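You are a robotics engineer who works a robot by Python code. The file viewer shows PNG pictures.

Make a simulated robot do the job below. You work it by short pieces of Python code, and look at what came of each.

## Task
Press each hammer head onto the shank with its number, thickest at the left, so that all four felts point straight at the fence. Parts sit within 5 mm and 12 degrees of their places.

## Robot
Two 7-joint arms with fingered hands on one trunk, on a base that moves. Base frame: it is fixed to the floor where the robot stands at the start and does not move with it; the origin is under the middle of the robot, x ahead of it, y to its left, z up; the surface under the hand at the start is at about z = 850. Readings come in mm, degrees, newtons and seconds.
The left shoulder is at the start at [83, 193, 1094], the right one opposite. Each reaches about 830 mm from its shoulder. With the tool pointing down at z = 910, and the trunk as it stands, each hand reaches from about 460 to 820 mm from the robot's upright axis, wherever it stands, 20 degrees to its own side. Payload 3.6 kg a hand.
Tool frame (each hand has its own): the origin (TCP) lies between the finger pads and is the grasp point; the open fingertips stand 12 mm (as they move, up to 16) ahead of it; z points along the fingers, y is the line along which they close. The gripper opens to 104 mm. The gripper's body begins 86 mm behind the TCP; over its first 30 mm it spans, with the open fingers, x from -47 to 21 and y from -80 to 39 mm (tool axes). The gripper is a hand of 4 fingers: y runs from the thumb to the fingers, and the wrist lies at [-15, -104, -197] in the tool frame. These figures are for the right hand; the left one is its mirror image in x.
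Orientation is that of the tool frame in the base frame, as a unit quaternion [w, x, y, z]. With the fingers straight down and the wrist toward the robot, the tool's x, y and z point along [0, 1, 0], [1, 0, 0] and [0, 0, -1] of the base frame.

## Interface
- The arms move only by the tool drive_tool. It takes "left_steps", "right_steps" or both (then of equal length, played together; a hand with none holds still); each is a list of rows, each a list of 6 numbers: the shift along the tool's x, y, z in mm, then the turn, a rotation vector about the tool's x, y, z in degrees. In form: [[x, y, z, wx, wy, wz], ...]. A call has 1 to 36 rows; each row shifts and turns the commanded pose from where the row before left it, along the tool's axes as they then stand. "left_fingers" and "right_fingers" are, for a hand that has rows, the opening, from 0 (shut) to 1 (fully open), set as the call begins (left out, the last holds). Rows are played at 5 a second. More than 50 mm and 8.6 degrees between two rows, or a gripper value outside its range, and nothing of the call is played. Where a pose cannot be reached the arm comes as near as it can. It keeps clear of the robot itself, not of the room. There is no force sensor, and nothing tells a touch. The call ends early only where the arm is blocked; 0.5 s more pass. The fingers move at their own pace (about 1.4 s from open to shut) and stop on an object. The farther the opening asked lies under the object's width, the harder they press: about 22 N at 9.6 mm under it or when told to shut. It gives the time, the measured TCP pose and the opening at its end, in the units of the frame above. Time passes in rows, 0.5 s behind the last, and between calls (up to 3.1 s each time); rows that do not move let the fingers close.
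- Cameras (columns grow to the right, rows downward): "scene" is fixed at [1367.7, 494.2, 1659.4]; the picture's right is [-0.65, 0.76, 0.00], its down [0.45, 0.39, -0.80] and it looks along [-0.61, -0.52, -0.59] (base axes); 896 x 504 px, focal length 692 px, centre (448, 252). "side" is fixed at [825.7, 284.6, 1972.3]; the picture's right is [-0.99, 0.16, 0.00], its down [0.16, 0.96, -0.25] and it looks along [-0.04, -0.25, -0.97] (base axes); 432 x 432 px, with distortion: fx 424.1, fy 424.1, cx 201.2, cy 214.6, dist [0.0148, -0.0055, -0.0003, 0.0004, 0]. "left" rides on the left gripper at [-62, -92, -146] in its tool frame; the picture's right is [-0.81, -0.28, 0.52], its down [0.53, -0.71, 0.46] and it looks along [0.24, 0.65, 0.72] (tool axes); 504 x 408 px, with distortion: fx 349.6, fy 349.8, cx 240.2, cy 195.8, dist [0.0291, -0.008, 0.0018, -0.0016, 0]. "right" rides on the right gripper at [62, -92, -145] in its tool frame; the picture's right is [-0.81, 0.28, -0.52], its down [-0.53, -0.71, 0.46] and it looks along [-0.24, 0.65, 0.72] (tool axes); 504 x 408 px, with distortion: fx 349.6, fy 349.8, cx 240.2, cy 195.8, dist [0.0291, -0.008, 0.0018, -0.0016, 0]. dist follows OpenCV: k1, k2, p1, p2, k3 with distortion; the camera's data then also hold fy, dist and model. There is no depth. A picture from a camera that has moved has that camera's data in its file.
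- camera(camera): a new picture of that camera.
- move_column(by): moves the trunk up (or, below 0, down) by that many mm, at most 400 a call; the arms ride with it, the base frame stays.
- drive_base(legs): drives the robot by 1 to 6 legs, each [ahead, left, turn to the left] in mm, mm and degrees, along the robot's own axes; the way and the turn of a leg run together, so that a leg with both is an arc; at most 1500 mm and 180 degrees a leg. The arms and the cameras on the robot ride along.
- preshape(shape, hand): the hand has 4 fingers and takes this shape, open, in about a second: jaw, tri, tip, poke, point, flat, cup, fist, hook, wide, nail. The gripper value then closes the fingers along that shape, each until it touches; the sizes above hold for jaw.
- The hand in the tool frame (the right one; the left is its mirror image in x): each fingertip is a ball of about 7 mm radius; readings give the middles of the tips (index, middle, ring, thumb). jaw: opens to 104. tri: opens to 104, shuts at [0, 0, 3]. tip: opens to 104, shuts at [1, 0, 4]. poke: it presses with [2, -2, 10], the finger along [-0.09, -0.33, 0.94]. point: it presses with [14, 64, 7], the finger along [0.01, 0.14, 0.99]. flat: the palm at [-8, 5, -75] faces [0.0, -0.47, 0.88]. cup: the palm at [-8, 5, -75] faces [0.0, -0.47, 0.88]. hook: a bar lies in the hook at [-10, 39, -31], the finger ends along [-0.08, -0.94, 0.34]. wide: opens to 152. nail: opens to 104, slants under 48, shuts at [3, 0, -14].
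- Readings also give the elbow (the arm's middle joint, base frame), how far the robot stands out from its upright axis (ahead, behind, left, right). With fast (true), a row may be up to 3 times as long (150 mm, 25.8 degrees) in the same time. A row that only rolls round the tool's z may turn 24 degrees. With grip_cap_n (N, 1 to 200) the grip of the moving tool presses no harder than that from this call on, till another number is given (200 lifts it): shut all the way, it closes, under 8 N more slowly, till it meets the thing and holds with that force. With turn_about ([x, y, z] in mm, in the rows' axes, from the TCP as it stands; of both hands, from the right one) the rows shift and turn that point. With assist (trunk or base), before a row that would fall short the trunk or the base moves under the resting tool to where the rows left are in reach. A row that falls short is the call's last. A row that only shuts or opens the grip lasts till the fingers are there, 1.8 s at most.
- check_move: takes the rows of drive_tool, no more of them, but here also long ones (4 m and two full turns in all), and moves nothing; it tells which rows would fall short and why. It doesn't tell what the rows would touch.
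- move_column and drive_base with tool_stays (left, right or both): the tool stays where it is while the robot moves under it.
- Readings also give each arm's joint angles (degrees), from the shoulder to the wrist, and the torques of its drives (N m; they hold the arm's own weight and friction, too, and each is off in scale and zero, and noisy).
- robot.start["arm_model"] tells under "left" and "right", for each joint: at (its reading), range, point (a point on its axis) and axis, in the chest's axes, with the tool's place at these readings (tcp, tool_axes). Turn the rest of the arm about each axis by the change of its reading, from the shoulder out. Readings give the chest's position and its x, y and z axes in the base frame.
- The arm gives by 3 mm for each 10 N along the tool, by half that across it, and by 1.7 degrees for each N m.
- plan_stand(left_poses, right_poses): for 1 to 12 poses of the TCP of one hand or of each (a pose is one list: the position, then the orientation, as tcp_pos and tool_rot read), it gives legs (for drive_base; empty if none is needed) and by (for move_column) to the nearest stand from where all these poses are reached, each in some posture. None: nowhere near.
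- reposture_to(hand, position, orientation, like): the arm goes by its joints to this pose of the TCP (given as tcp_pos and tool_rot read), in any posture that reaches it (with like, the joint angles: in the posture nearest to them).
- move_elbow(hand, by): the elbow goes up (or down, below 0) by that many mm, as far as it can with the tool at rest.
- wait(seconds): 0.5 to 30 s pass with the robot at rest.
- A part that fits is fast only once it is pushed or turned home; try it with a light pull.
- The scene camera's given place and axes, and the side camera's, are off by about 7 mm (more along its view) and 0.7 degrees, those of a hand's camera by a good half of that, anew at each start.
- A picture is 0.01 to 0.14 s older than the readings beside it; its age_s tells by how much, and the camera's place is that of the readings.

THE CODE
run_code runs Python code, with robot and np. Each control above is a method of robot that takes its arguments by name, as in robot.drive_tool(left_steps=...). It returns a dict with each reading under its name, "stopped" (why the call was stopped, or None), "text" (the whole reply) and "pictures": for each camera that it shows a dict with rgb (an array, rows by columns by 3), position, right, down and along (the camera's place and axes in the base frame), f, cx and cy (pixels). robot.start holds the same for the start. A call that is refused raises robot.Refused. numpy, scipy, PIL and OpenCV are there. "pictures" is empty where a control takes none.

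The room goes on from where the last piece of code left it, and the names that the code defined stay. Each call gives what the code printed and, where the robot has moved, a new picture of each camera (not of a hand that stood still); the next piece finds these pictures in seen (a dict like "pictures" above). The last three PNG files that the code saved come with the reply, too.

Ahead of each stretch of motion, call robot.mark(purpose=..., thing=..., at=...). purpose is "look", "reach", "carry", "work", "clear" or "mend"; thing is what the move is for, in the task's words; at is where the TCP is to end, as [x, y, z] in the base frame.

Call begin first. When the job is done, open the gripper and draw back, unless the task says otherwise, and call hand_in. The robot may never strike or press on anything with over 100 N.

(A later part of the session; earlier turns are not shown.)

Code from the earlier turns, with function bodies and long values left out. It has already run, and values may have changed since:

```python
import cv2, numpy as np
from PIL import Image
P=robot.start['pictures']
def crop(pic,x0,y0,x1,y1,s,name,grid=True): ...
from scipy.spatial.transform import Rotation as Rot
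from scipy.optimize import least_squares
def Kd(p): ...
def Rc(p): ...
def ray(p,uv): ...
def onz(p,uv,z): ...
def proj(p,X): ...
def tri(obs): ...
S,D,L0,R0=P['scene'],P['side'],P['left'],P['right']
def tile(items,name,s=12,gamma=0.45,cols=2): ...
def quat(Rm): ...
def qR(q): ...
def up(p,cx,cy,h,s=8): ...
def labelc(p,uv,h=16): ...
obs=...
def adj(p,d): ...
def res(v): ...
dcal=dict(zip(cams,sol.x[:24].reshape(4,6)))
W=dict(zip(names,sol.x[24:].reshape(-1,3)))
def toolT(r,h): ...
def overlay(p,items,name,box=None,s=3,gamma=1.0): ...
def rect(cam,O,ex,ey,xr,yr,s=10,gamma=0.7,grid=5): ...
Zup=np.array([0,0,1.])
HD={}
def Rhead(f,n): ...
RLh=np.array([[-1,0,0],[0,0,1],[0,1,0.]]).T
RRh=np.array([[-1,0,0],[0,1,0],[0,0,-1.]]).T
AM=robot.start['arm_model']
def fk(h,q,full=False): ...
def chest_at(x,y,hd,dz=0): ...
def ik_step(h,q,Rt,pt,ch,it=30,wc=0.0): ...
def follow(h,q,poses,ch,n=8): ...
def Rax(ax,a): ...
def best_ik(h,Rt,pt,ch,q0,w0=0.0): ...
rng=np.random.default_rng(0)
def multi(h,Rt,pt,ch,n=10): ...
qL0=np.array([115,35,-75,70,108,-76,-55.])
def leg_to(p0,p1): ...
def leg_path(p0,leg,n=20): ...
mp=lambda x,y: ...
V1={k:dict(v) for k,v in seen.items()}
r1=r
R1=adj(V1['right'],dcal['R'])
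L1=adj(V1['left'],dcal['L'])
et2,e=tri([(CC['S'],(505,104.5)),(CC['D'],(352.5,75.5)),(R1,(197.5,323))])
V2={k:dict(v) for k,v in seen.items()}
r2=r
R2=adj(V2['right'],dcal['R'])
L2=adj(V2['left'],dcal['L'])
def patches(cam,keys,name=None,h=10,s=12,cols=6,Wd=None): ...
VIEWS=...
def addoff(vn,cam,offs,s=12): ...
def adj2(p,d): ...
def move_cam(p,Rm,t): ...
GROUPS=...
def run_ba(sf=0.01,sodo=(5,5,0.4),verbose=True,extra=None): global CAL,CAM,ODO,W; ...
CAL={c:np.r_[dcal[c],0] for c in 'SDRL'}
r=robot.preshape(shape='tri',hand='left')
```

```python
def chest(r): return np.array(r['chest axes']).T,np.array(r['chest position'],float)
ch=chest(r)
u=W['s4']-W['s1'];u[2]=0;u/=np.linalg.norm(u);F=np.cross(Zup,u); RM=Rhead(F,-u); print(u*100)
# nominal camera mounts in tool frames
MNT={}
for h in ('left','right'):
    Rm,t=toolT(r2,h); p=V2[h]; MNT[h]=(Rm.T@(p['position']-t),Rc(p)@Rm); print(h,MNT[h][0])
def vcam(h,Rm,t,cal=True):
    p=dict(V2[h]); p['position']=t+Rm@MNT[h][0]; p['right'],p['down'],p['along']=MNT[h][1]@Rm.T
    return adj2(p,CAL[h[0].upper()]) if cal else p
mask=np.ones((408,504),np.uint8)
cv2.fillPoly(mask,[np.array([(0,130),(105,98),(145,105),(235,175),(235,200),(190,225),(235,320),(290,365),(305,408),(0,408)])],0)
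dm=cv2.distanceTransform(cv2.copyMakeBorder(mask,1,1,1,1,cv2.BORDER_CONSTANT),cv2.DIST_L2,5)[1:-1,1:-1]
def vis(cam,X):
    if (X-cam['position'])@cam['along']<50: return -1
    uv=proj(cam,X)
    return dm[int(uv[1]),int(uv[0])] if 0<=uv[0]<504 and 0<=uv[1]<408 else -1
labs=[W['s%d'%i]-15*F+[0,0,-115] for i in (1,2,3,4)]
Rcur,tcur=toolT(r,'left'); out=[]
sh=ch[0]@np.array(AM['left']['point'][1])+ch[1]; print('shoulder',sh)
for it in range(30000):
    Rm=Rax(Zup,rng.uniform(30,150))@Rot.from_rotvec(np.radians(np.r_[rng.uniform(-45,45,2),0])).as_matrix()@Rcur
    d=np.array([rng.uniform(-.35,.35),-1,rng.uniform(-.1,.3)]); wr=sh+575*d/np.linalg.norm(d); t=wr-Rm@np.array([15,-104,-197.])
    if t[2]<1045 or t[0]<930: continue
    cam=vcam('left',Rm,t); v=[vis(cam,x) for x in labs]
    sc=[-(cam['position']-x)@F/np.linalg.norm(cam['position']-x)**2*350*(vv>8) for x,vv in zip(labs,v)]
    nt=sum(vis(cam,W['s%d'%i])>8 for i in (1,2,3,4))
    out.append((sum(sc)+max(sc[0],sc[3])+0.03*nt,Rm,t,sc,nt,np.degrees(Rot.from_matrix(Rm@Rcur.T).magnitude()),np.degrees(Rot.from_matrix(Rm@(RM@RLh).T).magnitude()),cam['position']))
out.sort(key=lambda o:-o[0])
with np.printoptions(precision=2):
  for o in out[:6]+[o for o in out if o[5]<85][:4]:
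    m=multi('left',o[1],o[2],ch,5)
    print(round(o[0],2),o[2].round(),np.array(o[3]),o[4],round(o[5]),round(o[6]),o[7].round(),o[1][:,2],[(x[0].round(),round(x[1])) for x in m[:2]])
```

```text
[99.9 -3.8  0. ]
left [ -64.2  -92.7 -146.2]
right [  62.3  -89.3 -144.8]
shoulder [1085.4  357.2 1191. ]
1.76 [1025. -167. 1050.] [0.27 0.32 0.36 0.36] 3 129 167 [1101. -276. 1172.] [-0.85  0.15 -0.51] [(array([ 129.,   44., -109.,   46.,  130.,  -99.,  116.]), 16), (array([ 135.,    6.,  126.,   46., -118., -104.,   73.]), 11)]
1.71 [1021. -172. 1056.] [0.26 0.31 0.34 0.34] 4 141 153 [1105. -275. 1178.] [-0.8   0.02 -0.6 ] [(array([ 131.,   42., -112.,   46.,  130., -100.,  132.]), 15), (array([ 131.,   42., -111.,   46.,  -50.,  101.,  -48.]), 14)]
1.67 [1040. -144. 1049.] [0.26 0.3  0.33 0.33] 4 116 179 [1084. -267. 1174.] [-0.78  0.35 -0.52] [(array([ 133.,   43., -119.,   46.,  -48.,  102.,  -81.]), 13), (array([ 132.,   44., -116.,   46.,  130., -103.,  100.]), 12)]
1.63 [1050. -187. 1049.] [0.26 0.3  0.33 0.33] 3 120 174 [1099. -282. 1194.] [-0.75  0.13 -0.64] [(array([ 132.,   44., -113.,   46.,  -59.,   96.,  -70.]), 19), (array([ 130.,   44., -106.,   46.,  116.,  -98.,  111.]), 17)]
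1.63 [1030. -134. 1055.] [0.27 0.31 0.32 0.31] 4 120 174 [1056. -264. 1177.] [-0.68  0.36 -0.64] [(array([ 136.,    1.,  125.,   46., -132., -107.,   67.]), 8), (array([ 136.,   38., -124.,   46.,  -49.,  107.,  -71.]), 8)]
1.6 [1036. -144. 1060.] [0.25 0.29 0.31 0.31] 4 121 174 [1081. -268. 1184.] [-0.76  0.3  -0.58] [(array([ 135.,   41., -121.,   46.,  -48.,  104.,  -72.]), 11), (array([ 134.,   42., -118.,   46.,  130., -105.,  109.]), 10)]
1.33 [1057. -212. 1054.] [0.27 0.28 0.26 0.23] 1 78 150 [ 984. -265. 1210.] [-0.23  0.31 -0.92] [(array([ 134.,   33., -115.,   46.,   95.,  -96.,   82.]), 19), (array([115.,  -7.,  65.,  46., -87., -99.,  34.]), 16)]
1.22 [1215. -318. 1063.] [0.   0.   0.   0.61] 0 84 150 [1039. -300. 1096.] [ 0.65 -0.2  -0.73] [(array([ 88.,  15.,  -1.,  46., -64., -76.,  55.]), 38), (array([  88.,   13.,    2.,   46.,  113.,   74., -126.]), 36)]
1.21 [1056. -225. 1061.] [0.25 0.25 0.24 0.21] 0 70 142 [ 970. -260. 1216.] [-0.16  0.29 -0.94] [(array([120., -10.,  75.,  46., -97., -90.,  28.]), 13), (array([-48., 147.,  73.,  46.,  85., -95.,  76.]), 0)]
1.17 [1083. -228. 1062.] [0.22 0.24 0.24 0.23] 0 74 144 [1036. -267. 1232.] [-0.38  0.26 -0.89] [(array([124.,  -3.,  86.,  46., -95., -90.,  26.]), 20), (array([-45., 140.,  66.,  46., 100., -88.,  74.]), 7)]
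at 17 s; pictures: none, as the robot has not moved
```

```python
cand=[o for o in out if o[5]<85][0]; Rlook,tlook=cand[1],cand[2].copy()
def jpath(h,q0,q1,ch,n=10):
    for s in np.linspace(0,1,n+1):
        Rm,t,pts,_=fk(h,np.array(q0)*(1-s)+np.array(q1)*s,True); print('  ',(ch[0]@t+ch[1]).round(),'elbow',(ch[0]@pts[3]+ch[1]).round(),'z',(ch[0]@Rm[:,2]).round(1))
qlook,e,m=best_ik('left',Rlook,tlook,ch,np.array([134,33,-115,46,95,-96,82.]));print(qlook,e,m)
jpath('left',r['left_joint angles'],qlook,ch)
# heads, refreshed
for k,ang in ((1,135.0),(30,-171.9),(59,157.6),(88,-111.0)):
    a=np.radians(ang); HD[k]={'lab':W['l%d'%k].copy(),'f':np.array([np.cos(a),np.sin(a),0])}
GR={1:49,30:47.5,59:45,88:44}
for k in HD:
    print(k)
    for o in multi('right',Rhead(HD[k]['f'],Zup)@RRh,HD[k]['lab']+GR[k]*HD[k]['f']+[0,0,60],ch,12)[:5]: print('   ',o[0],round(o[1]),o[2])
for pH in ([820,20,1080],[800,0,1050]):
    print('H',pH)
    for o in multi('right',RM@RRh,np.array(pH)+36*F,ch,12)[:5]: print('  R ',o[0],round(o[1]),o[2])
    print('  L ',best_ik('left',RM@RLh,np.array(pH,float),ch,qL0))
```

```text
[ 134.1   33.  -114.7   46.1   94.5  -95.6   82. ] 0.003824918488309768 19.436064660434155
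   [ 926.  -64. 1217.] elbow [1217.  187. 1419.] z [-0.  0. -1.]
   [1065. -111. 1251.] elbow [1282.  226. 1397.] z [-0.2 -0.  -1. ]
   [1190. -123. 1237.] elbow [1333.  254. 1352.] z [-0.3 -0.1 -0.9]
   [1271. -120. 1178.] elbow [1366.  264. 1294.] z [-0.5 -0.1 -0.9]
   [1296. -119. 1097.] elbow [1377.  252. 1234.] z [-0.6 -0.  -0.8]
   [1270. -125. 1019.] elbow [1368.  222. 1183.] z [-0.7  0.1 -0.7]
   [1212. -135.  964.] elbow [1340.  179. 1152.] z [-0.8  0.2 -0.6]
   [1146. -147.  938.] elbow [1298.  131. 1146.] z [-0.7  0.3 -0.6]
   [1093. -162.  942.] elbow [1247.   90. 1165.] z [-0.6  0.4 -0.7]
   [1063. -184.  979.] elbow [1194.   64. 1207.] z [-0.5  0.4 -0.8]
   [1057. -212. 1054.] elbow [1141.   58. 1264.] z [-0.2  0.3 -0.9]
1
    [ 123.8   31.6 -113.1  123.    52.8  -89.7  123.3] 21 [ 498.4  259.2 1216.9]
    [ 126.4   30.6 -115.9  123.  -126.1   87.7  -55.2] 21 [ 502.2  257.  1228.4]
    [  42.1  -13.6  -18.4  123.   -35.6 -109.9   24.1] 5 [763.8 349.4 909.2]
    [  42.4  -12.8  -18.9  123.1  145.1  110.4 -155. ] 5 [759.2 349.2 908.6]
    [-60.5 147.   71.7 123.1  50.8 -93.  120.7] 0 [ 493.2  263.  1197.9]
30
    [ 73.2  74.7 -54.2 114.2  70.7 -52.3  12.2] 30 [ 412.5  488.3 1131.7]
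    [ 47.1  60.7 -17.5 114.2  64.2 -69.    4.3] 30 [ 439.7  485.  1051.2]
    [-26.  112.1  29.7 114.2  77.1 -26.8  23.7] 30 [ 413.4  456.  1251.3]
    [ 42.5  42.7  -0.5 114.2  55.  -85.9  -5.8] 29 [490.4 458.2 978.8]
    [  44.9   23.4   12.5  114.2 -138.   101.6  160.4] 12 [559.8 408.2 931.2]
59
    [ 95.3  48.9 -70.9  82.5  53.  -61.6  40.8] 53 [ 446.3  344.5 1119.4]
    [ 84.7  45.1 -53.2  82.5  46.3 -68.3  34.6] 47 [ 459.2  343.6 1082.4]
    [ 112.1   50.1  -97.1   82.5 -118.6   51.7 -131.6] 40 [ 440.5  338.9 1171.5]
    [ 76.2  38.7 -36.6  82.5  38.3 -74.8  27. ] 40 [ 481.2  337.5 1045.8]
    [ 68.2  23.2 -11.4  82.5  21.5 -84.   10.9] 31 [540.5 312.6 995.4]
88
    [108.8  33.6 -90.2  52.3 -56.   71.5 103.1] 43 [ 492.8  266.3 1155.6]
    [105.1  33.3 -81.5  52.2 116.9 -74.4 -75.2] 41 [ 494.2  267.5 1142.1]
    [ 99.7  32.1 -68.6  52.3 -73.3  79.1 106.8] 36 [ 498.8  268.  1122.4]
    [ 95.5  30.3 -57.7  52.2  98.  -83.4 -72.3] 32 [ 505.8  266.8 1106.1]
    [123.1 -12.  125.5  52.3  93.6  89.3  53.6] 11 [ 661.7  172.  1211.8]
H [820, 20, 1080]
  R  [ 99.7  42.7 -69.5 105.  120.4 -65.8 128.2] 39 [ 462.1  311.7 1130.5]
  R  [103.7  43.7 -74.8 105.  -56.5  63.  -53.7] 39 [ 458.7  312.4 1145.3]
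  R  [ 86.1  36.7 -50.6 105.1 -70.5  77.6 -46.1] 37 [ 485.2  307.2 1074.8]
  R  [ 80.6  32.3 -42.2 105.  104.5 -84.  135.9] 31 [ 502.9  303.4 1049. ]
  R  [-52.2 136.5  73.6 105.  145.5 -49.6 110.5] 10 [ 459.   310.8 1232.4]
  L  (array([117.2,  44.3, -75.3, 107.9, 101.6, -67.9,  -9.8]), np.float64(0.0008290866946279333), np.float64(36.07431583563232))
H [800, 0, 1050]
  R  [ 94.9  41.1 -67.1  98.1 -61.2  69.1 -58.1] 46 [ 468.9  310.2 1110. ]
  R  [ 95.4  41.2 -67.9  98.1 119.3 -68.7 121.7] 45 [ 468.3  310.1 1111.9]
  R  [ 78.7  31.7 -42.1  98.1 103.5 -85.2 128.3] 30 [ 506.9  305.8 1040.2]
  R  [-55.3 138.1  71.5  98.1 147.7 -51.5 103.1] 9 [ 462.9  302.3 1219. ]
  R  [-49.4 139.9  63.1  98.1 -24.4  49.1 -82.8] 7 [ 468.9  298.7 1241.8]
  L  (array([114.3,  40.6, -77.3, 102.5,  99. , -65.4, -12.9]), np.float64(0.00047806896870768953), np.float64(41.53450979183606))
at 17 s; pictures: none, as the robot has not moved
```

```python
print(r['left_tool_rot'],r['left_tcp_pos'])
for nm,rr,V in (('0',robot.start,P),('1',r1,V1),('2',r2,V2)):
    for h in ('left','right'):
        Rm,t=toolT(rr,h); p=V[h]; c=chest(rr); Rf,tf=fk(h,rr[h+'_joint angles'])
        with np.printoptions(precision=2): print(nm,h,'cam in tool',Rm.T@(p['position']-t),'in cam axes',Rc(p)@(t-p['position']),'rot',np.degrees(Rot.from_matrix((Rc(p)@Rm)@MNT[h][1].T).as_rotvec()),'fk-tcp',c[0]@tf+c[1]-t)
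def rows_from(poses):
    rows=[]
    for (Ra,ta),(Rb,tb) in zip(poses[:-1],poses[1:]):
        rows.append([round(float(x),3) for x in np.r_[Ra.T@(tb-ta),np.degrees(Rot.from_matrix(Ra.T@Rb).as_rotvec())]])
    return rows
def pickpose(k,dz=0): return Rhead(HD[k]['f'],Zup)@RRh, np.r_[(HD[k]['lab']+GR[k]*HD[k]['f'])[:2],861+dz]
pH=np.array([810,0,1070.])
cur=toolT(r,'right')
for k in HD:
    mid=(Rax(Zup,(((np.degrees(np.arctan2(HD[k]['f'][1],HD[k]['f'][0]))%360)-88)/2))@Rax(F,45)@RM@RRh,(pickpose(k)[1]+pH)/2+[0,0,50])
    ps=[cur,pickpose(k,80),pickpose(k),pickpose(k,60),mid,(RM@RRh,pH+36*F)]
    print(k,robot.check_move(right_steps=rows_from(ps))['text'])
cur=toolT(r,'left')
print(robot.check_move(left_steps=rows_from([cur,(Rlook,tlook),(Rcur,np.array([960,-100,1100.])),(RM@RLh,pH),(RM@RLh,W['s1']+[0,0,50]),(RM@RLh,W['s1']),(RM@RLh,W['s4'])]))['text'])
```

```text
[0.0, 0.987, -0.16, -0.001] [925.9, -64.1, 1218.0]
0 left cam in tool [ -63.2  -92.4 -147.2] in cam axes [ -0.71  34.84 181.61] rot [ 0.04 -0.06  0.03] fk-tcp [ 0.37 -0.21  0.22]
0 right cam in tool [  60.4  -92.7 -144. ] in cam axes [  0.21  31.96 178.78] rot [-0.08  0.1  -0.08] fk-tcp [ 0.25 -0.02  0.09]
1 left cam in tool [ -62.91  -92.51 -147.48] in cam axes [ -0.28  34.62 181.84] rot [ 0.08 -0.04 -0.01] fk-tcp [ 0.47 -0.89 -0.31]
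1 right cam in tool [  60.15  -91.13 -144.16] in cam axes [ -0.57  32.76 177.86] rot [ 0.    0.08 -0.08] fk-tcp [-0.44 -1.64  0.01]
2 left cam in tool [ -64.17  -92.72 -146.2 ] in cam axes [ -1.89  34.82 181.31] rot [-0.  0. -0.] fk-tcp [ 0.07  0.57 -0.81]
2 right cam in tool [  62.26  -89.35 -144.8 ] in cam axes [  0.04  35.47 177.69] rot [0. 0. 0.] fk-tcp [-0.87 -1.23  0.38]
1 right hand would fall short: row 2, 4, 5 (row 2: joint 1, 2 at its end (1 is at the shoulder); short by 29.0 mm and 0.0 degrees; another posture of the arm reaches the last pose; with assist the robot looks for a place from which the rows are in reach)
right fingertips at the last pose, as now bent (base frame): [[813.0, 26.0, 1012.0], [815.0, 44.0, 1011.0], [757.0, 62.0, 1077.0], [813.0, 35.0, 1130.0]]
30 every row is in reach
right fingertips at the last pose, as now bent (base frame): [[813.0, 26.0, 1012.0], [815.0, 44.0, 1011.0], [757.0, 62.0, 1077.0], [813.0, 35.0, 1130.0]]
59 right hand would fall short: row 4, 5 (row 4: joint 2 at its end (1 is at the shoulder); short by 60.0 mm and 16.0 degrees; another posture of the arm reaches the last pose; with assist the robot looks for a place from which the rows are in reach)
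right fingertips at the last pose, as now bent (base frame): [[813.0, 26.0, 1012.0], [815.0, 44.0, 1011.0], [757.0, 62.0, 1077.0], [813.0, 35.0, 1130.0]]
88 right hand would fall short: row 1, 2, 3, 4, 5 (row 1: joint 7 at its end (1 is at the shoulder); short by 192.0 mm and 44.0 degrees; another posture of the arm reaches the last pose; with assist the robot looks for a place from which the rows are in reach)
right fingertips at the last pose, as now bent (base frame): [[813.0, 26.0, 1012.0], [815.0, 44.0, 1011.0], [757.0, 62.0, 1077.0], [813.0, 35.0, 1130.0]]
every row is in reach
left fingertips at the last pose, as now bent (base frame): [[1076.0, -149.0, 988.0], [1075.0, -167.0, 987.0], [1139.0, -186.0, 1043.0], [1194.0, -163.0, 989.0]]
at 17 s; pictures: scene, side
```

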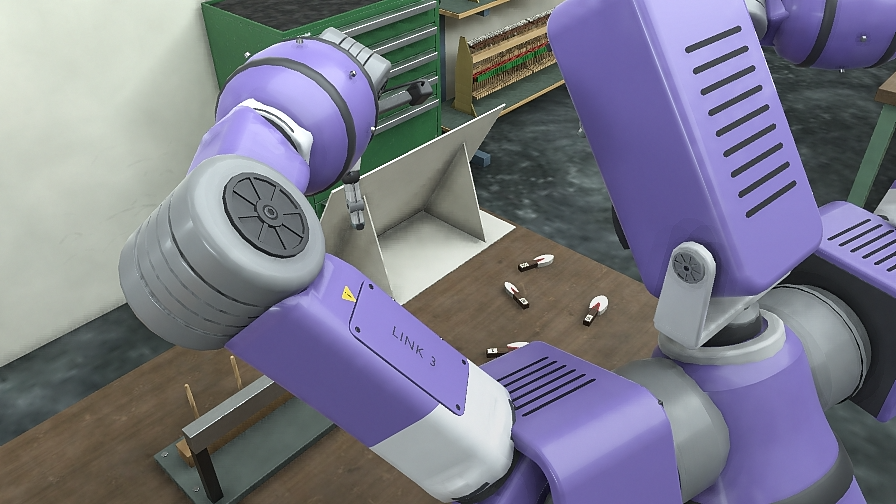

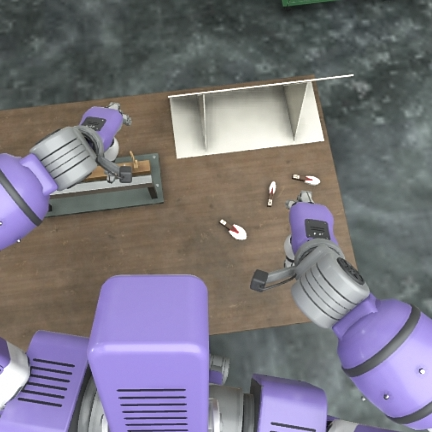

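```python
out2=[]
for it in range(20000):
    Rm=Rax(Zup,rng.uniform(40,110))@Rot.from_rotvec(np.radians(np.r_[rng.uniform(-35,35,2),0])).as_matrix()@Rcur
    d=np.array([rng.uniform(-.35,.35),-1,rng.uniform(0,.35)]); wr=sh+580*d/np.linalg.norm(d); t=wr-Rm@np.array([15,-104,-197.])
    if t[2]<1105 or t[0]<980: continue
    ang=np.degrees(Rot.from_matrix(Rm@Rcur.T).magnitude())
    if ang>92: continue
    cam=vcam('left',Rm,t); v=[vis(cam,x) for x in labs]
    sc=[-(cam['position']-x)@F/np.linalg.norm(cam['position']-x)**2*350*(vv>8) for x,vv in zip(labs,v)]
    nt=sum(vis(cam,W['s%d'%i])>8 for i in (1,2,3,4))
    out2.append((sum(sc)+max(sc[0],sc[3])+0.05*nt,Rm,t,sc,nt,ang,cam['position']))
out2.sort(key=lambda o:-o[0])
with np.printoptions(precision=2):
  for o in out2[:6]:
    print(round(o[0],2),o[2].round(),np.array(o[3]),o[4],round(o[5]),o[6].round(),o[1][:,2],best_ik('left',o[1],o[2],ch,qlook))
```

```text
1.07 [1107. -196. 1118.] [0.17 0.19 0.19 0.19] 3 90 [1058. -266. 1278.] [-0.36  0.27 -0.89] (array([ 142.74,   37.15, -119.8 ,   42.75,  102.  , -102.31,   83.78]), np.float64(0.0073986016605459655), np.float64(12.690343275920085))
1.06 [1003. -186. 1107.] [0.19 0.19 0.18 0.16] 3 87 [ 934. -254. 1259.] [-0.25  0.3  -0.92] (array([ 140.86,   23.84, -122.64,   42.71,  105.29, -103.46,   91.88]), np.float64(0.009377748912610848), np.float64(11.540033202146816))
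1.05 [1023. -191. 1109.] [0.19 0.19 0.17 0.15] 3 81 [ 925. -249. 1248.] [-0.08  0.32 -0.95] (array([ 140.7 ,   22.38, -124.12,   42.74,   98.37, -104.21,   84.63]), np.float64(0.008686941937988444), np.float64(10.78573557955761))
1.04 [1031. -181. 1120.] [0.19 0.19 0.18 0.16] 3 89 [ 949. -254. 1263.] [-0.16  0.3  -0.94] (array([ 142.77,   23.73, -126.29,   42.7 ,  103.45, -106.56,   90.97]), np.float64(0.011472332184319782), np.float64(8.443916337121834))
1.04 [1068. -213. 1128.] [0.18 0.18 0.18 0.17] 3 82 [ 994. -263. 1285.] [-0.23  0.22 -0.95] (array([ 142.11,   30.83, -118.41,   42.77,   95.57, -100.46,   83.87]), np.float64(0.005854397824105607), np.float64(14.537432150250908))
1.01 [1058. -221. 1125.] [0.18 0.19 0.19 0.18] 2 87 [1011. -270. 1292.] [-0.38  0.16 -0.91] (array([ 140.99,   33.4 , -114.47,   42.77,   98.43,  -97.81,   88.92]), np.float64(0.0051404208338399334), np.float64(17.190892835019))
at 17 s; pictures: none, as the robot has not moved
```

```python
def slerp(Ra,Rb,s): return Ra@Rot.from_rotvec(s*Rot.from_matrix(Ra.T@Rb).as_rotvec()).as_matrix()
Rmid=slerp(Rcur,Rlook,0.5); tmid=np.array([1030,-160,1150.])
qm,e,m=best_ik('left',Rmid,tmid,ch,qlook); print(qm,e,m)
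robot.mark(purpose='look',thing='numbers on the shanks',at=[float(x) for x in tlook])
try:
    r=robot.reposture_to(hand='left',position=[float(x) for x in tmid],orientation=[float(x) for x in quat(Rmid)],like=[float(x) for x in qm]); print(r['text'])
except robot.Refused as ex: print('refused',ex)
```

```text
[ 143.8   49.  -100.2   82.3   82.8  -94.1   67.3] 0.0032426369513345777 20.931459676490462
time: 21.3
left_tcp_pos: [1030.1, -159.3, 1151.2]
left_tool_rot: [-0.103, 0.981, 0.163, -0.016]
left_finger_gap: 102.0
left_shape: tri
left_fingertips: [[-7.9, 57.8, 2.8], [9.2, 59.4, 3.8], [24.6, -6.9, -55.3], [-0.7, -59.5, 1.6]]
left_joint angles: [139.6, 49.2, -93.6, 82.1, 79.5, -97.2, 66.8]
left_joint torques: [14.03, -2.12, 7.02, -0.6, -0.54, 0.24, 0.16]
left_elbow: [1225.1, 89.0, 1278.9]
right_tcp_pos: [647.7, 165.9, 1250.0]
right_tool_rot: [0.001, 0.987, -0.16, 0.001]
right_finger_gap: 102.0
right_shape: tri
right_fingertips: [[8.7, 57.6, 3.5], [-8.1, 59.4, 3.4], [-25.5, -6.3, -54.4], [0.5, -59.9, 2.0]]
right_joint angles: [24.8, 135.9, 42.3, 123.5, -63.0, 67.1, -121.4]
right_joint torques: [5.61, 4.72, 3.86, -4.95, -0.59, -0.47, 0.09]
right_elbow: [519.2, 517.2, 1428.1]
trunk travel left (down, up): [-423.0, 113.0]
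robot x, y, heading: [925.8, 478.8, -108.4]
stands out: [639.0, 260.0, 476.0, 471.0]
chest position: [908.5, 435.3, 1199.7]
chest axes: [[-0.284, -0.8513, -0.4412], [0.9486, -0.3164, 0.0], [-0.1396, -0.4186, 0.8974]]
at 21 s; pictures: scene, left, side
```

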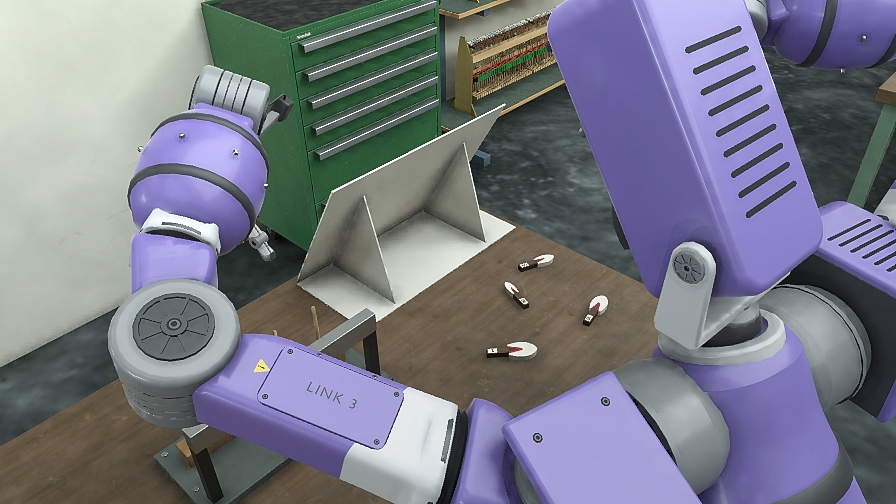

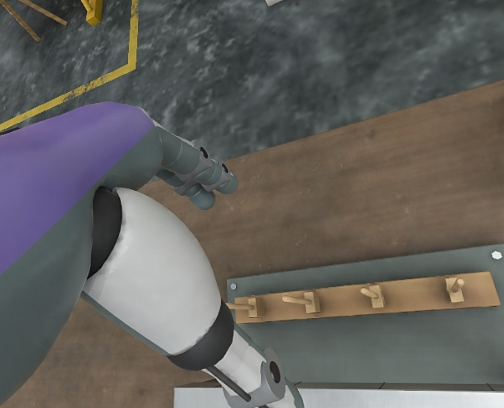

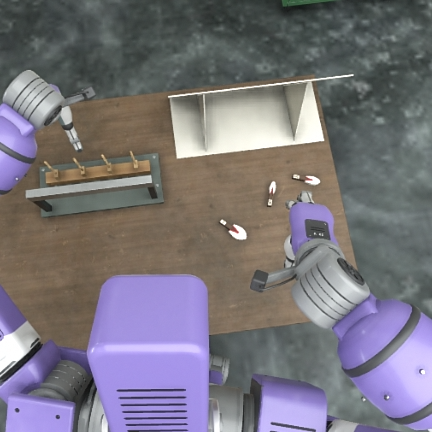

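```python
V3={k:dict(v) for k,v in seen.items()}; r3=r
Rp_,tp_=pickpose(30,130)
for q0 in ([80,70,-60,115,70,-55,12],[110,70,-90,115,70,-55,12]):
    qp,e,m=best_ik('right',Rp_,tp_,chest(r),np.array(q0,float),w0=0.005); print(qp,e,m)
qp,e,m=best_ik('right',Rp_,tp_,chest(r),np.array([90,70,-70,115,70,-55,12.]),w0=0.005); print(qp,e,m)
jpath('right',r['right_joint angles'],qp,chest(r))
```

```text
[ 86.5  76.4 -56.8 115.8  78.5 -60.4  12.2] 0.0019331346392615757 28.183533805074234
[107.1  78.2 -80.3 115.8  80.8 -55.3  13.3] 0.0019637435800741623 28.185954917805375
[ 94.   77.4 -65.4 115.8  79.4 -58.3  12.6] 0.001950966750948919 28.184388274779522
   [ 647.  164. 1250.] elbow [ 519.  518. 1428.] z [ 0. -0. -1.]
   [ 673.  156. 1271.] elbow [ 502.  548. 1405.] z [ 0.5 -0.1 -0.8]
   [ 675.  140. 1324.] elbow [ 485.  571. 1376.] z [ 0.8 -0.4 -0.4]
   [ 636.  124. 1385.] elbow [ 469.  588. 1344.] z [ 0.8 -0.5  0.2]
   [ 560.  112. 1424.] elbow [ 455.  596. 1310.] z [ 0.5 -0.7  0.6]
   [ 468.  103. 1417.] elbow [ 442.  595. 1277.] z [-0.1 -0.7  0.7]
   [ 390.   91. 1359.] elbow [ 431.  586. 1245.] z [-0.5 -0.7  0.5]
   [ 353.   76. 1263.] elbow [ 421.  570. 1216.] z [-0.7 -0.7 -0. ]
   [ 367.   68. 1154.] elbow [ 414.  547. 1193.] z [-0.7 -0.6 -0.5]
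   [ 424.   75. 1058.] elbow [ 410.  518. 1176.] z [-0.4 -0.3 -0.9]
   [502. 104. 991.] elbow [ 408.  487. 1167.] z [-0.  0. -1.]
at 21 s; pictures: none, as the robot has not moved
```

```python
robot.mark(purpose='reach',thing='hammer head 30',at=[float(x) for x in pickpose(30)[1]])
try:
    r=robot.reposture_to(hand='right',position=[float(x) for x in tp_],orientation=[float(x) for x in quat(Rp_)],like=[float(x) for x in qp]); print(r['text'])
except robot.Refused as ex: print('refused',ex)
```

```text
time: 25.8
left_tcp_pos: [1031.9, -159.6, 1149.7]
left_tool_rot: [-0.103, 0.981, 0.163, -0.016]
left_finger_gap: 102.0
left_shape: tri
left_fingertips: [[-7.9, 57.8, 2.8], [9.2, 59.4, 3.8], [24.6, -6.9, -55.3], [-0.7, -59.5, 1.6]]
left_joint angles: [140.8, 49.1, -95.9, 82.2, 80.6, -96.1, 67.0]
left_joint torques: [14.86, -2.29, 7.01, -0.94, -0.49, 0.14, 0.11]
left_elbow: [1225.9, 91.5, 1284.3]
right_tcp_pos: [501.9, 104.0, 991.1]
right_tool_rot: [0.0, 0.997, 0.071, 0.002]
right_finger_gap: 101.9
right_shape: tri
right_fingertips: [[8.7, 57.6, 3.5], [-8.1, 59.4, 3.4], [-25.5, -6.3, -54.4], [0.5, -59.9, 2.0]]
right_joint angles: [89.9, 77.0, -60.9, 115.6, 79.1, -59.2, 12.2]
right_joint torques: [9.55, 3.96, 7.67, 0.58, -0.17, 0.59, 0.09]
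right_elbow: [408.3, 486.4, 1165.0]
trunk travel left (down, up): [-423.0, 113.0]
robot x, y, heading: [925.8, 478.8, -108.4]
stands out: [639.0, 260.0, 477.0, 561.0]
chest position: [908.8, 435.0, 1200.7]
chest axes: [[-0.2841, -0.8518, -0.4402], [0.9486, -0.3164, 0.0], [-0.1393, -0.4176, 0.8979]]
at 26 s; pictures: scene, right, side
```

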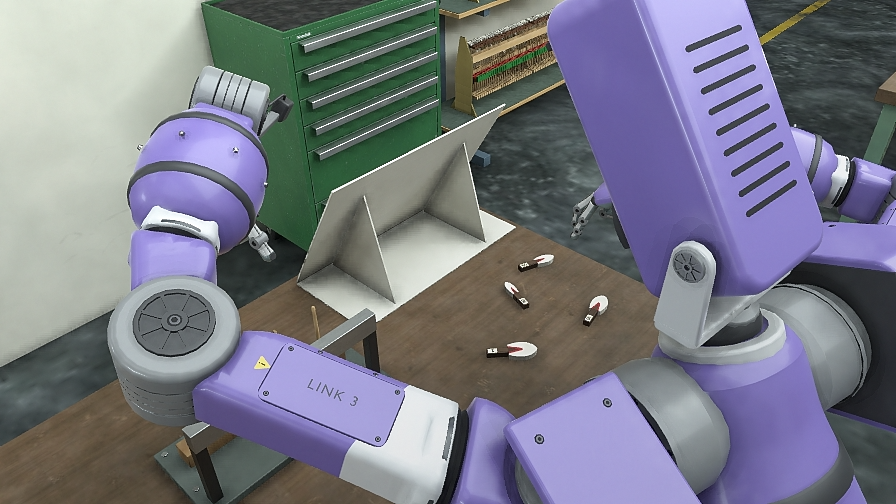

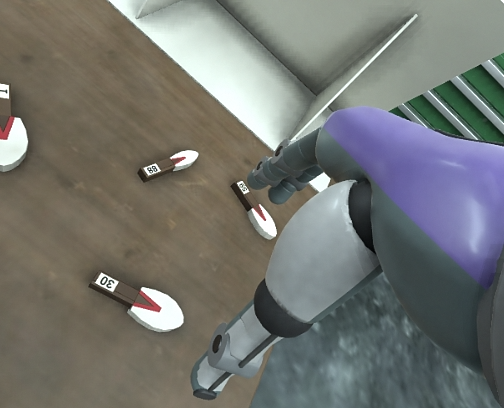

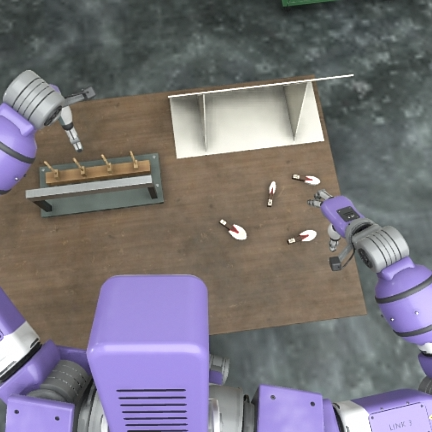

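```python
V4={k:dict(v) for k,v in seen.items()}; r4=r
Lx=robot.camera(camera='left')['pictures']['left']
print(V3['left']['position'],Lx['position'])
g=lambda p:cv2.cvtColor(p['rgb'],cv2.COLOR_RGB2GRAY)[240:380,320:500].astype(np.float32)
print('image shift',cv2.phaseCorrelate(g(V3['left']),g(Lx)),'predicted',proj(Lx,W['s2']+[0,0,-100])-proj(V3['left'],W['s2']+[0,0,-100]))
R4=adj2(V4['right'],CAL['R']);L3=adj2(V3['left'],CAL['L'])
VIEWS['R4']=dict(p=V4['right'],cam='R',post=True);VIEWS['L3']=dict(p=V3['left'],cam='L',post=True)
for k in ('l88','l30','l59'):
    obs[k]['R4']=labelc(R4,proj(R4,W[k]),20); print(k,np.array(obs[k]['R4'])-proj(R4,W[k]))
patches(L3,list(W),'a.png');patches(R4,list(W),'b.png')
crop(V3['left'],215,235,504,335,5,'c.png')
```

```text
[ 950.9 -123.3 1312.7] [ 951.  -124.  1311.8]
image shift ((-0.21273646133217028, -0.07534601530923624), 0.9311786507382805) predicted [0.1 0.1]
l88 [ 0.7 -0.3]
l30 [ 1.7 -0.7]
l59 [ 0.6 -0.5]
at 26 s; pictures: a.png, b.png, c.png
```

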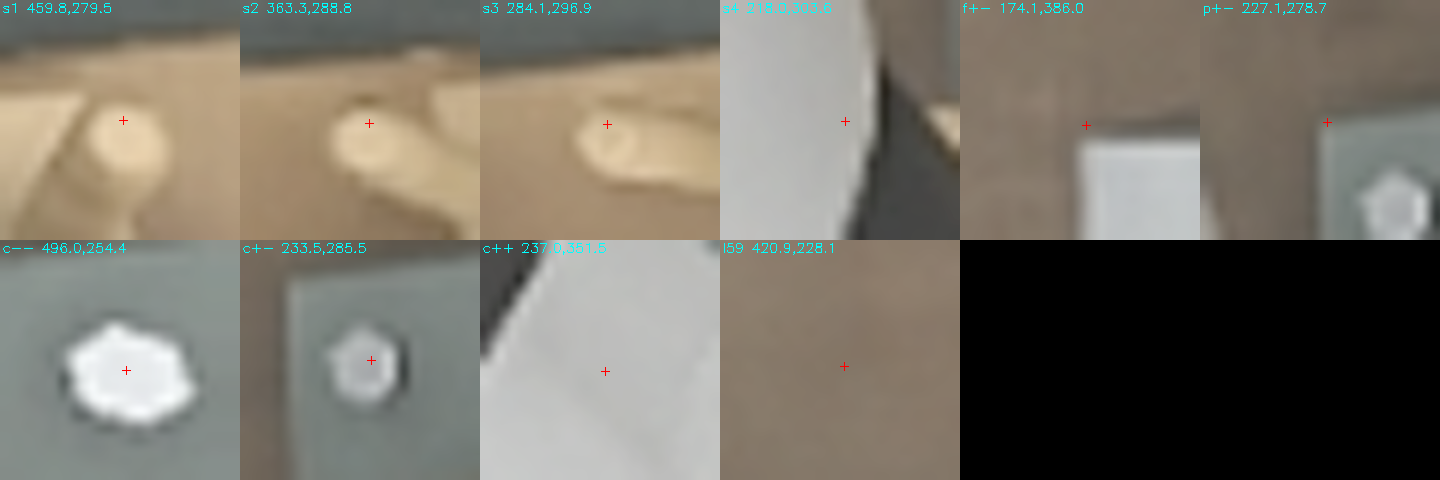

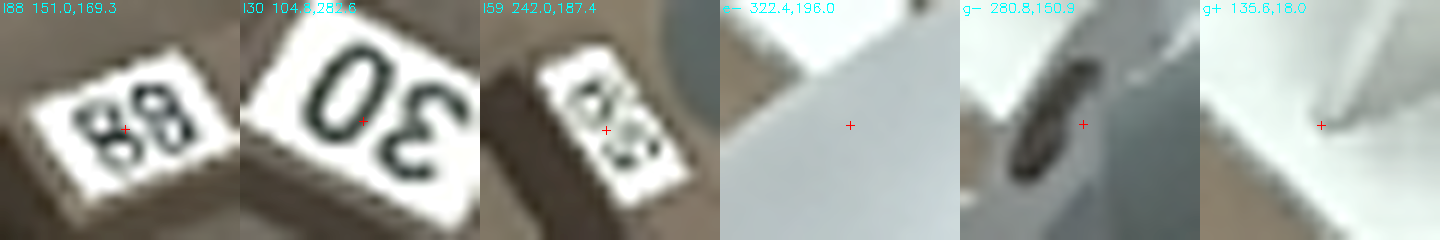

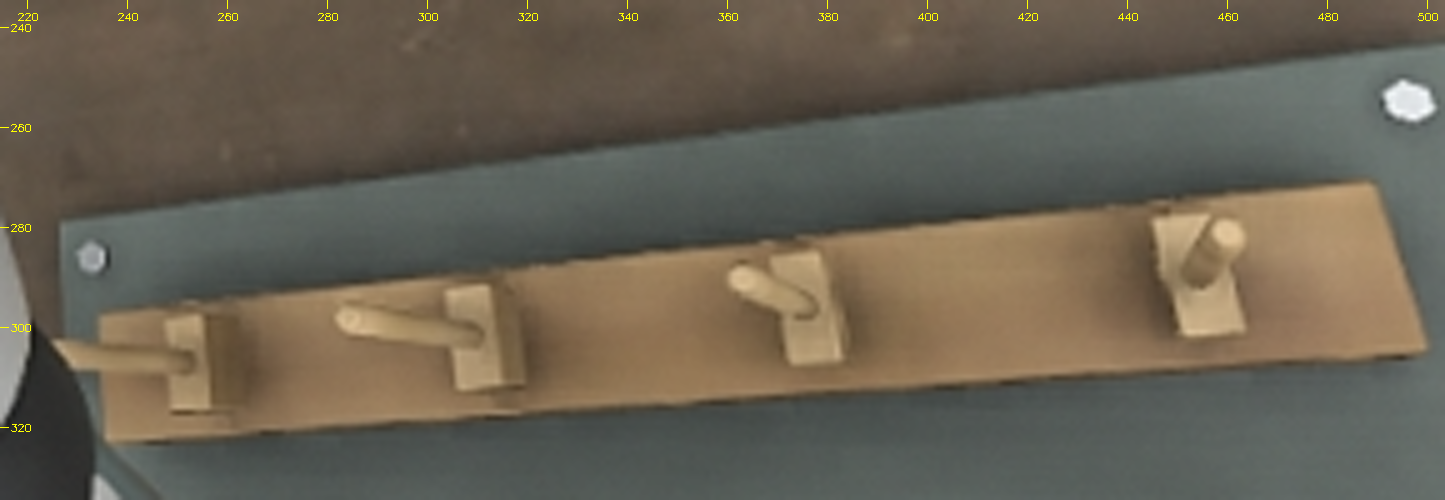

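```python
addoff('L3',L3,{'s1':(3,16),'s2':(-9,15),'s3':(-5,22),'f+-':(-7,16),'p+-':(-8,-1),'c--':(4,3),'c+-':(-9,6)})
run_ba(0.01,(2,2,0.15),verbose=False)
for k in HD: HD[k]['lab']=W['l%d'%k].copy(); print(k,HD[k]['lab'])
from scipy.interpolate import CubicSpline
from scipy.spatial.transform import RotationSpline
def path(keys,n=None,vmax=40,wmax=7.5,ease=True):
    """smooth path through key poses -> list of poses (first = start)"""
    Rs=Rot.from_matrix([k[0] for k in keys]); ts=np.array([k[1] for k in keys],float)
    seg=np.maximum(np.linalg.norm(np.diff(ts,axis=0),axis=1)/vmax,np.degrees((Rs[:-1].inv()*Rs[1:]).magnitude())/wmax)+1e-3
    s=np.r_[0,np.cumsum(seg)]
    from scipy.interpolate import PchipInterpolator
    fp=PchipInterpolator(s,ts) if len(keys)>2 else (lambda x:ts[0]+np.outer(x/s[-1],ts[1]-ts[0])); fr=RotationSpline(s,Rs)
    m=n or max(2,int(np.ceil(s[-1]))+(2 if ease else 0))
    while True:
        w=np.ones(m)
        if ease and m>3: w[0]=0.55; w[-1]=0.3; w[-2]=0.7
        x=np.r_[0,np.cumsum(w)]/w.sum()*s[-1]; x[-1]=s[-1]
        ps=list(zip(fr(x).as_matrix(),fp(x))); rw=np.array(rows_from(ps))
        if n or (np.linalg.norm(rw[:,:3],axis=1).max()<49 and np.linalg.norm(rw[:,3:],axis=1).max()<8.5): return ps
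        m+=1
CMD={'left':(Rmid,tmid),'right':(Rp_,tp_)}
def go(left=None,right=None,check=True,vmax=40,n=None,**kw):
    ks={h:[CMD[h]]+k for h,k in (('left',left),('right',right)) if k is not None}
    m=n or max(len(path(k,vmax=vmax))-1 for k in ks.values())
    ps={h:path(k,n=m,vmax=vmax) for h,k in ks.items()}; rows={h+'_steps':rows_from(p) for h,p in ps.items()}
    if check:
        c=robot.check_move(**rows)['text']
        if 'fall short' in c: print('NOT MOVED:',c); return None
    rr=robot.drive_tool(**rows,**kw)
    for h in ps: CMD[h]=ps[h][-1]
    print('rows',m,'stopped',rr['stopped'],'t',rr['time'],[l for l in rr['text'].split('\n') if 'short' in l or 'block' in l])
    for h in ps:
        Rm,t=toolT(rr,h); print(h,'tcp',t,'cmd',CMD[h][1],'rot err',np.degrees(Rot.from_matrix(Rm@CMD[h][0].T).as_rotvec()),'gap',rr[h+'_finger_gap'],'q',np.array(rr[h+'_joint angles']).round())
        print('   tips',rr[h+'_fingertips'])
    return rr
robot.mark(purpose='look',thing='numbers on the shanks',at=[float(x) for x in tlook])
r=go(left=[(Rlook,tlook)],right=[pickpose(30,45)],right_fingers=0.5)
```

```text
cost 39.364967182072405 odo [ 0.18  0.12 -0.04] [1.56 1.5  0.06]
S [  2.11   3.28 -24.34   0.14   0.07  -0.55  -0.  ] [2.88 2.77 3.79 0.1  0.14 0.12 0.01]
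D [ 3.27 -3.56  5.77  0.09 -0.13 -0.1   0.  ] [2.68 3.07 4.06 0.15 0.13 0.15 0.01]
R [ -0.45  -1.13 -13.22   0.     0.08   0.21   0.  ] [1.67 1.62 2.66 0.11 0.11 0.12 0.01]
L [ 1.45 -2.85  5.78  0.02  0.2   0.05  0.  ] [1.89 1.37 2.41 0.11 0.1  0.13 0.01]
1 [719.   30.7 863.1]
30 [549.1 110.2 863.4]
59 [497.6 -63.  863.1]
88 [584.1  -2.6 863.1]
rows 8 stopped None t 27.9 []
left tcp [1057.1 -212.2 1052.8] cmd [1057.1 -211.6 1053.8] rot err [0.  0.2 0. ] gap 102.0 q [ 128.   34.  -98.   46.   82. -101.   82.]
   tips [[-7.9, 57.8, 2.8], [9.2, 59.4, 3.8], [24.6, -6.9, -55.3], [-0.7, -59.5, 1.6]]
right tcp [502.4 103.5 905.2] cmd [502.1 103.5 906. ] rot err [ 0.  -0.1  0.2] gap 51.5 q [ 80.  75. -65. 113.  70. -48.  13.]
   tips [[8.7, 33.5, 4.3], [-8.9, 33.6, 4.2], [-25.5, -6.3, -54.4], [-0.1, -33.5, 3.2]]
at 28 s; pictures: scene, right, left, side
```

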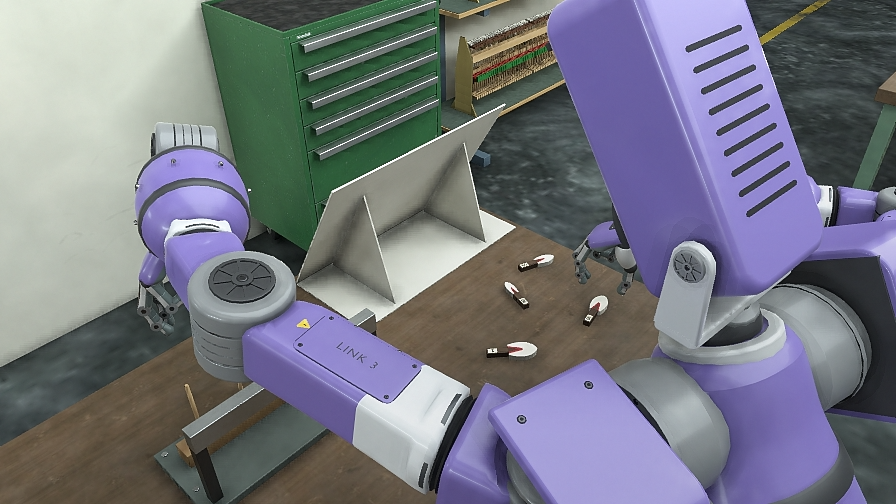

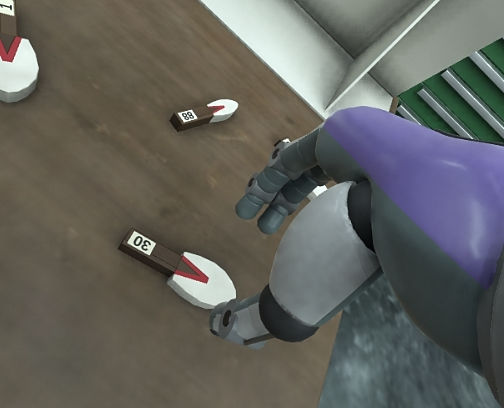

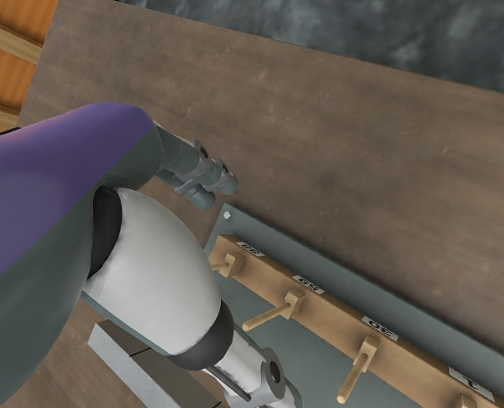

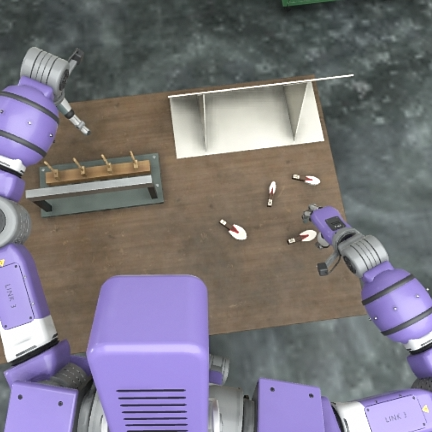

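```python
V5={k:dict(v) for k,v in seen.items()}; r5=r
R5=adj2(V5['right'],CAL['R']);L5=adj2(V5['left'],CAL['L'])
VIEWS['R5']=dict(p=V5['right'],cam='R',post=True);VIEWS['L5']=dict(p=V5['left'],cam='L',post=True)
u=W['s4']-W['s1'];u[2]=0;u/=np.linalg.norm(u);F=np.cross(Zup,u); RM=Rhead(F,-u)
a=rect(L5,W['s1']-15*F,u,Zup,(-30,240),(-140,-90),5,grid=0)
b=patches(L5,list(W),h=12,s=10)
Image.fromarray(np.vstack([a,b[:,:a.shape[1]]])).save('a.png')
for k in ('l88','l30'):
    obs[k]['R5']=labelc(R5,proj(R5,W[k]),24); print(k,np.array(obs[k]['R5'])-proj(R5,W[k]))
crop(V5['right'],110,170,310,360,6,'b.png')
crop(V5['left'],235,280,400,408,8,'c.png')
```

```text
l88 [-2.5 -2.5]
l30 [-3.2 -2.8]
at 28 s; pictures: a.png, b.png, c.png
```

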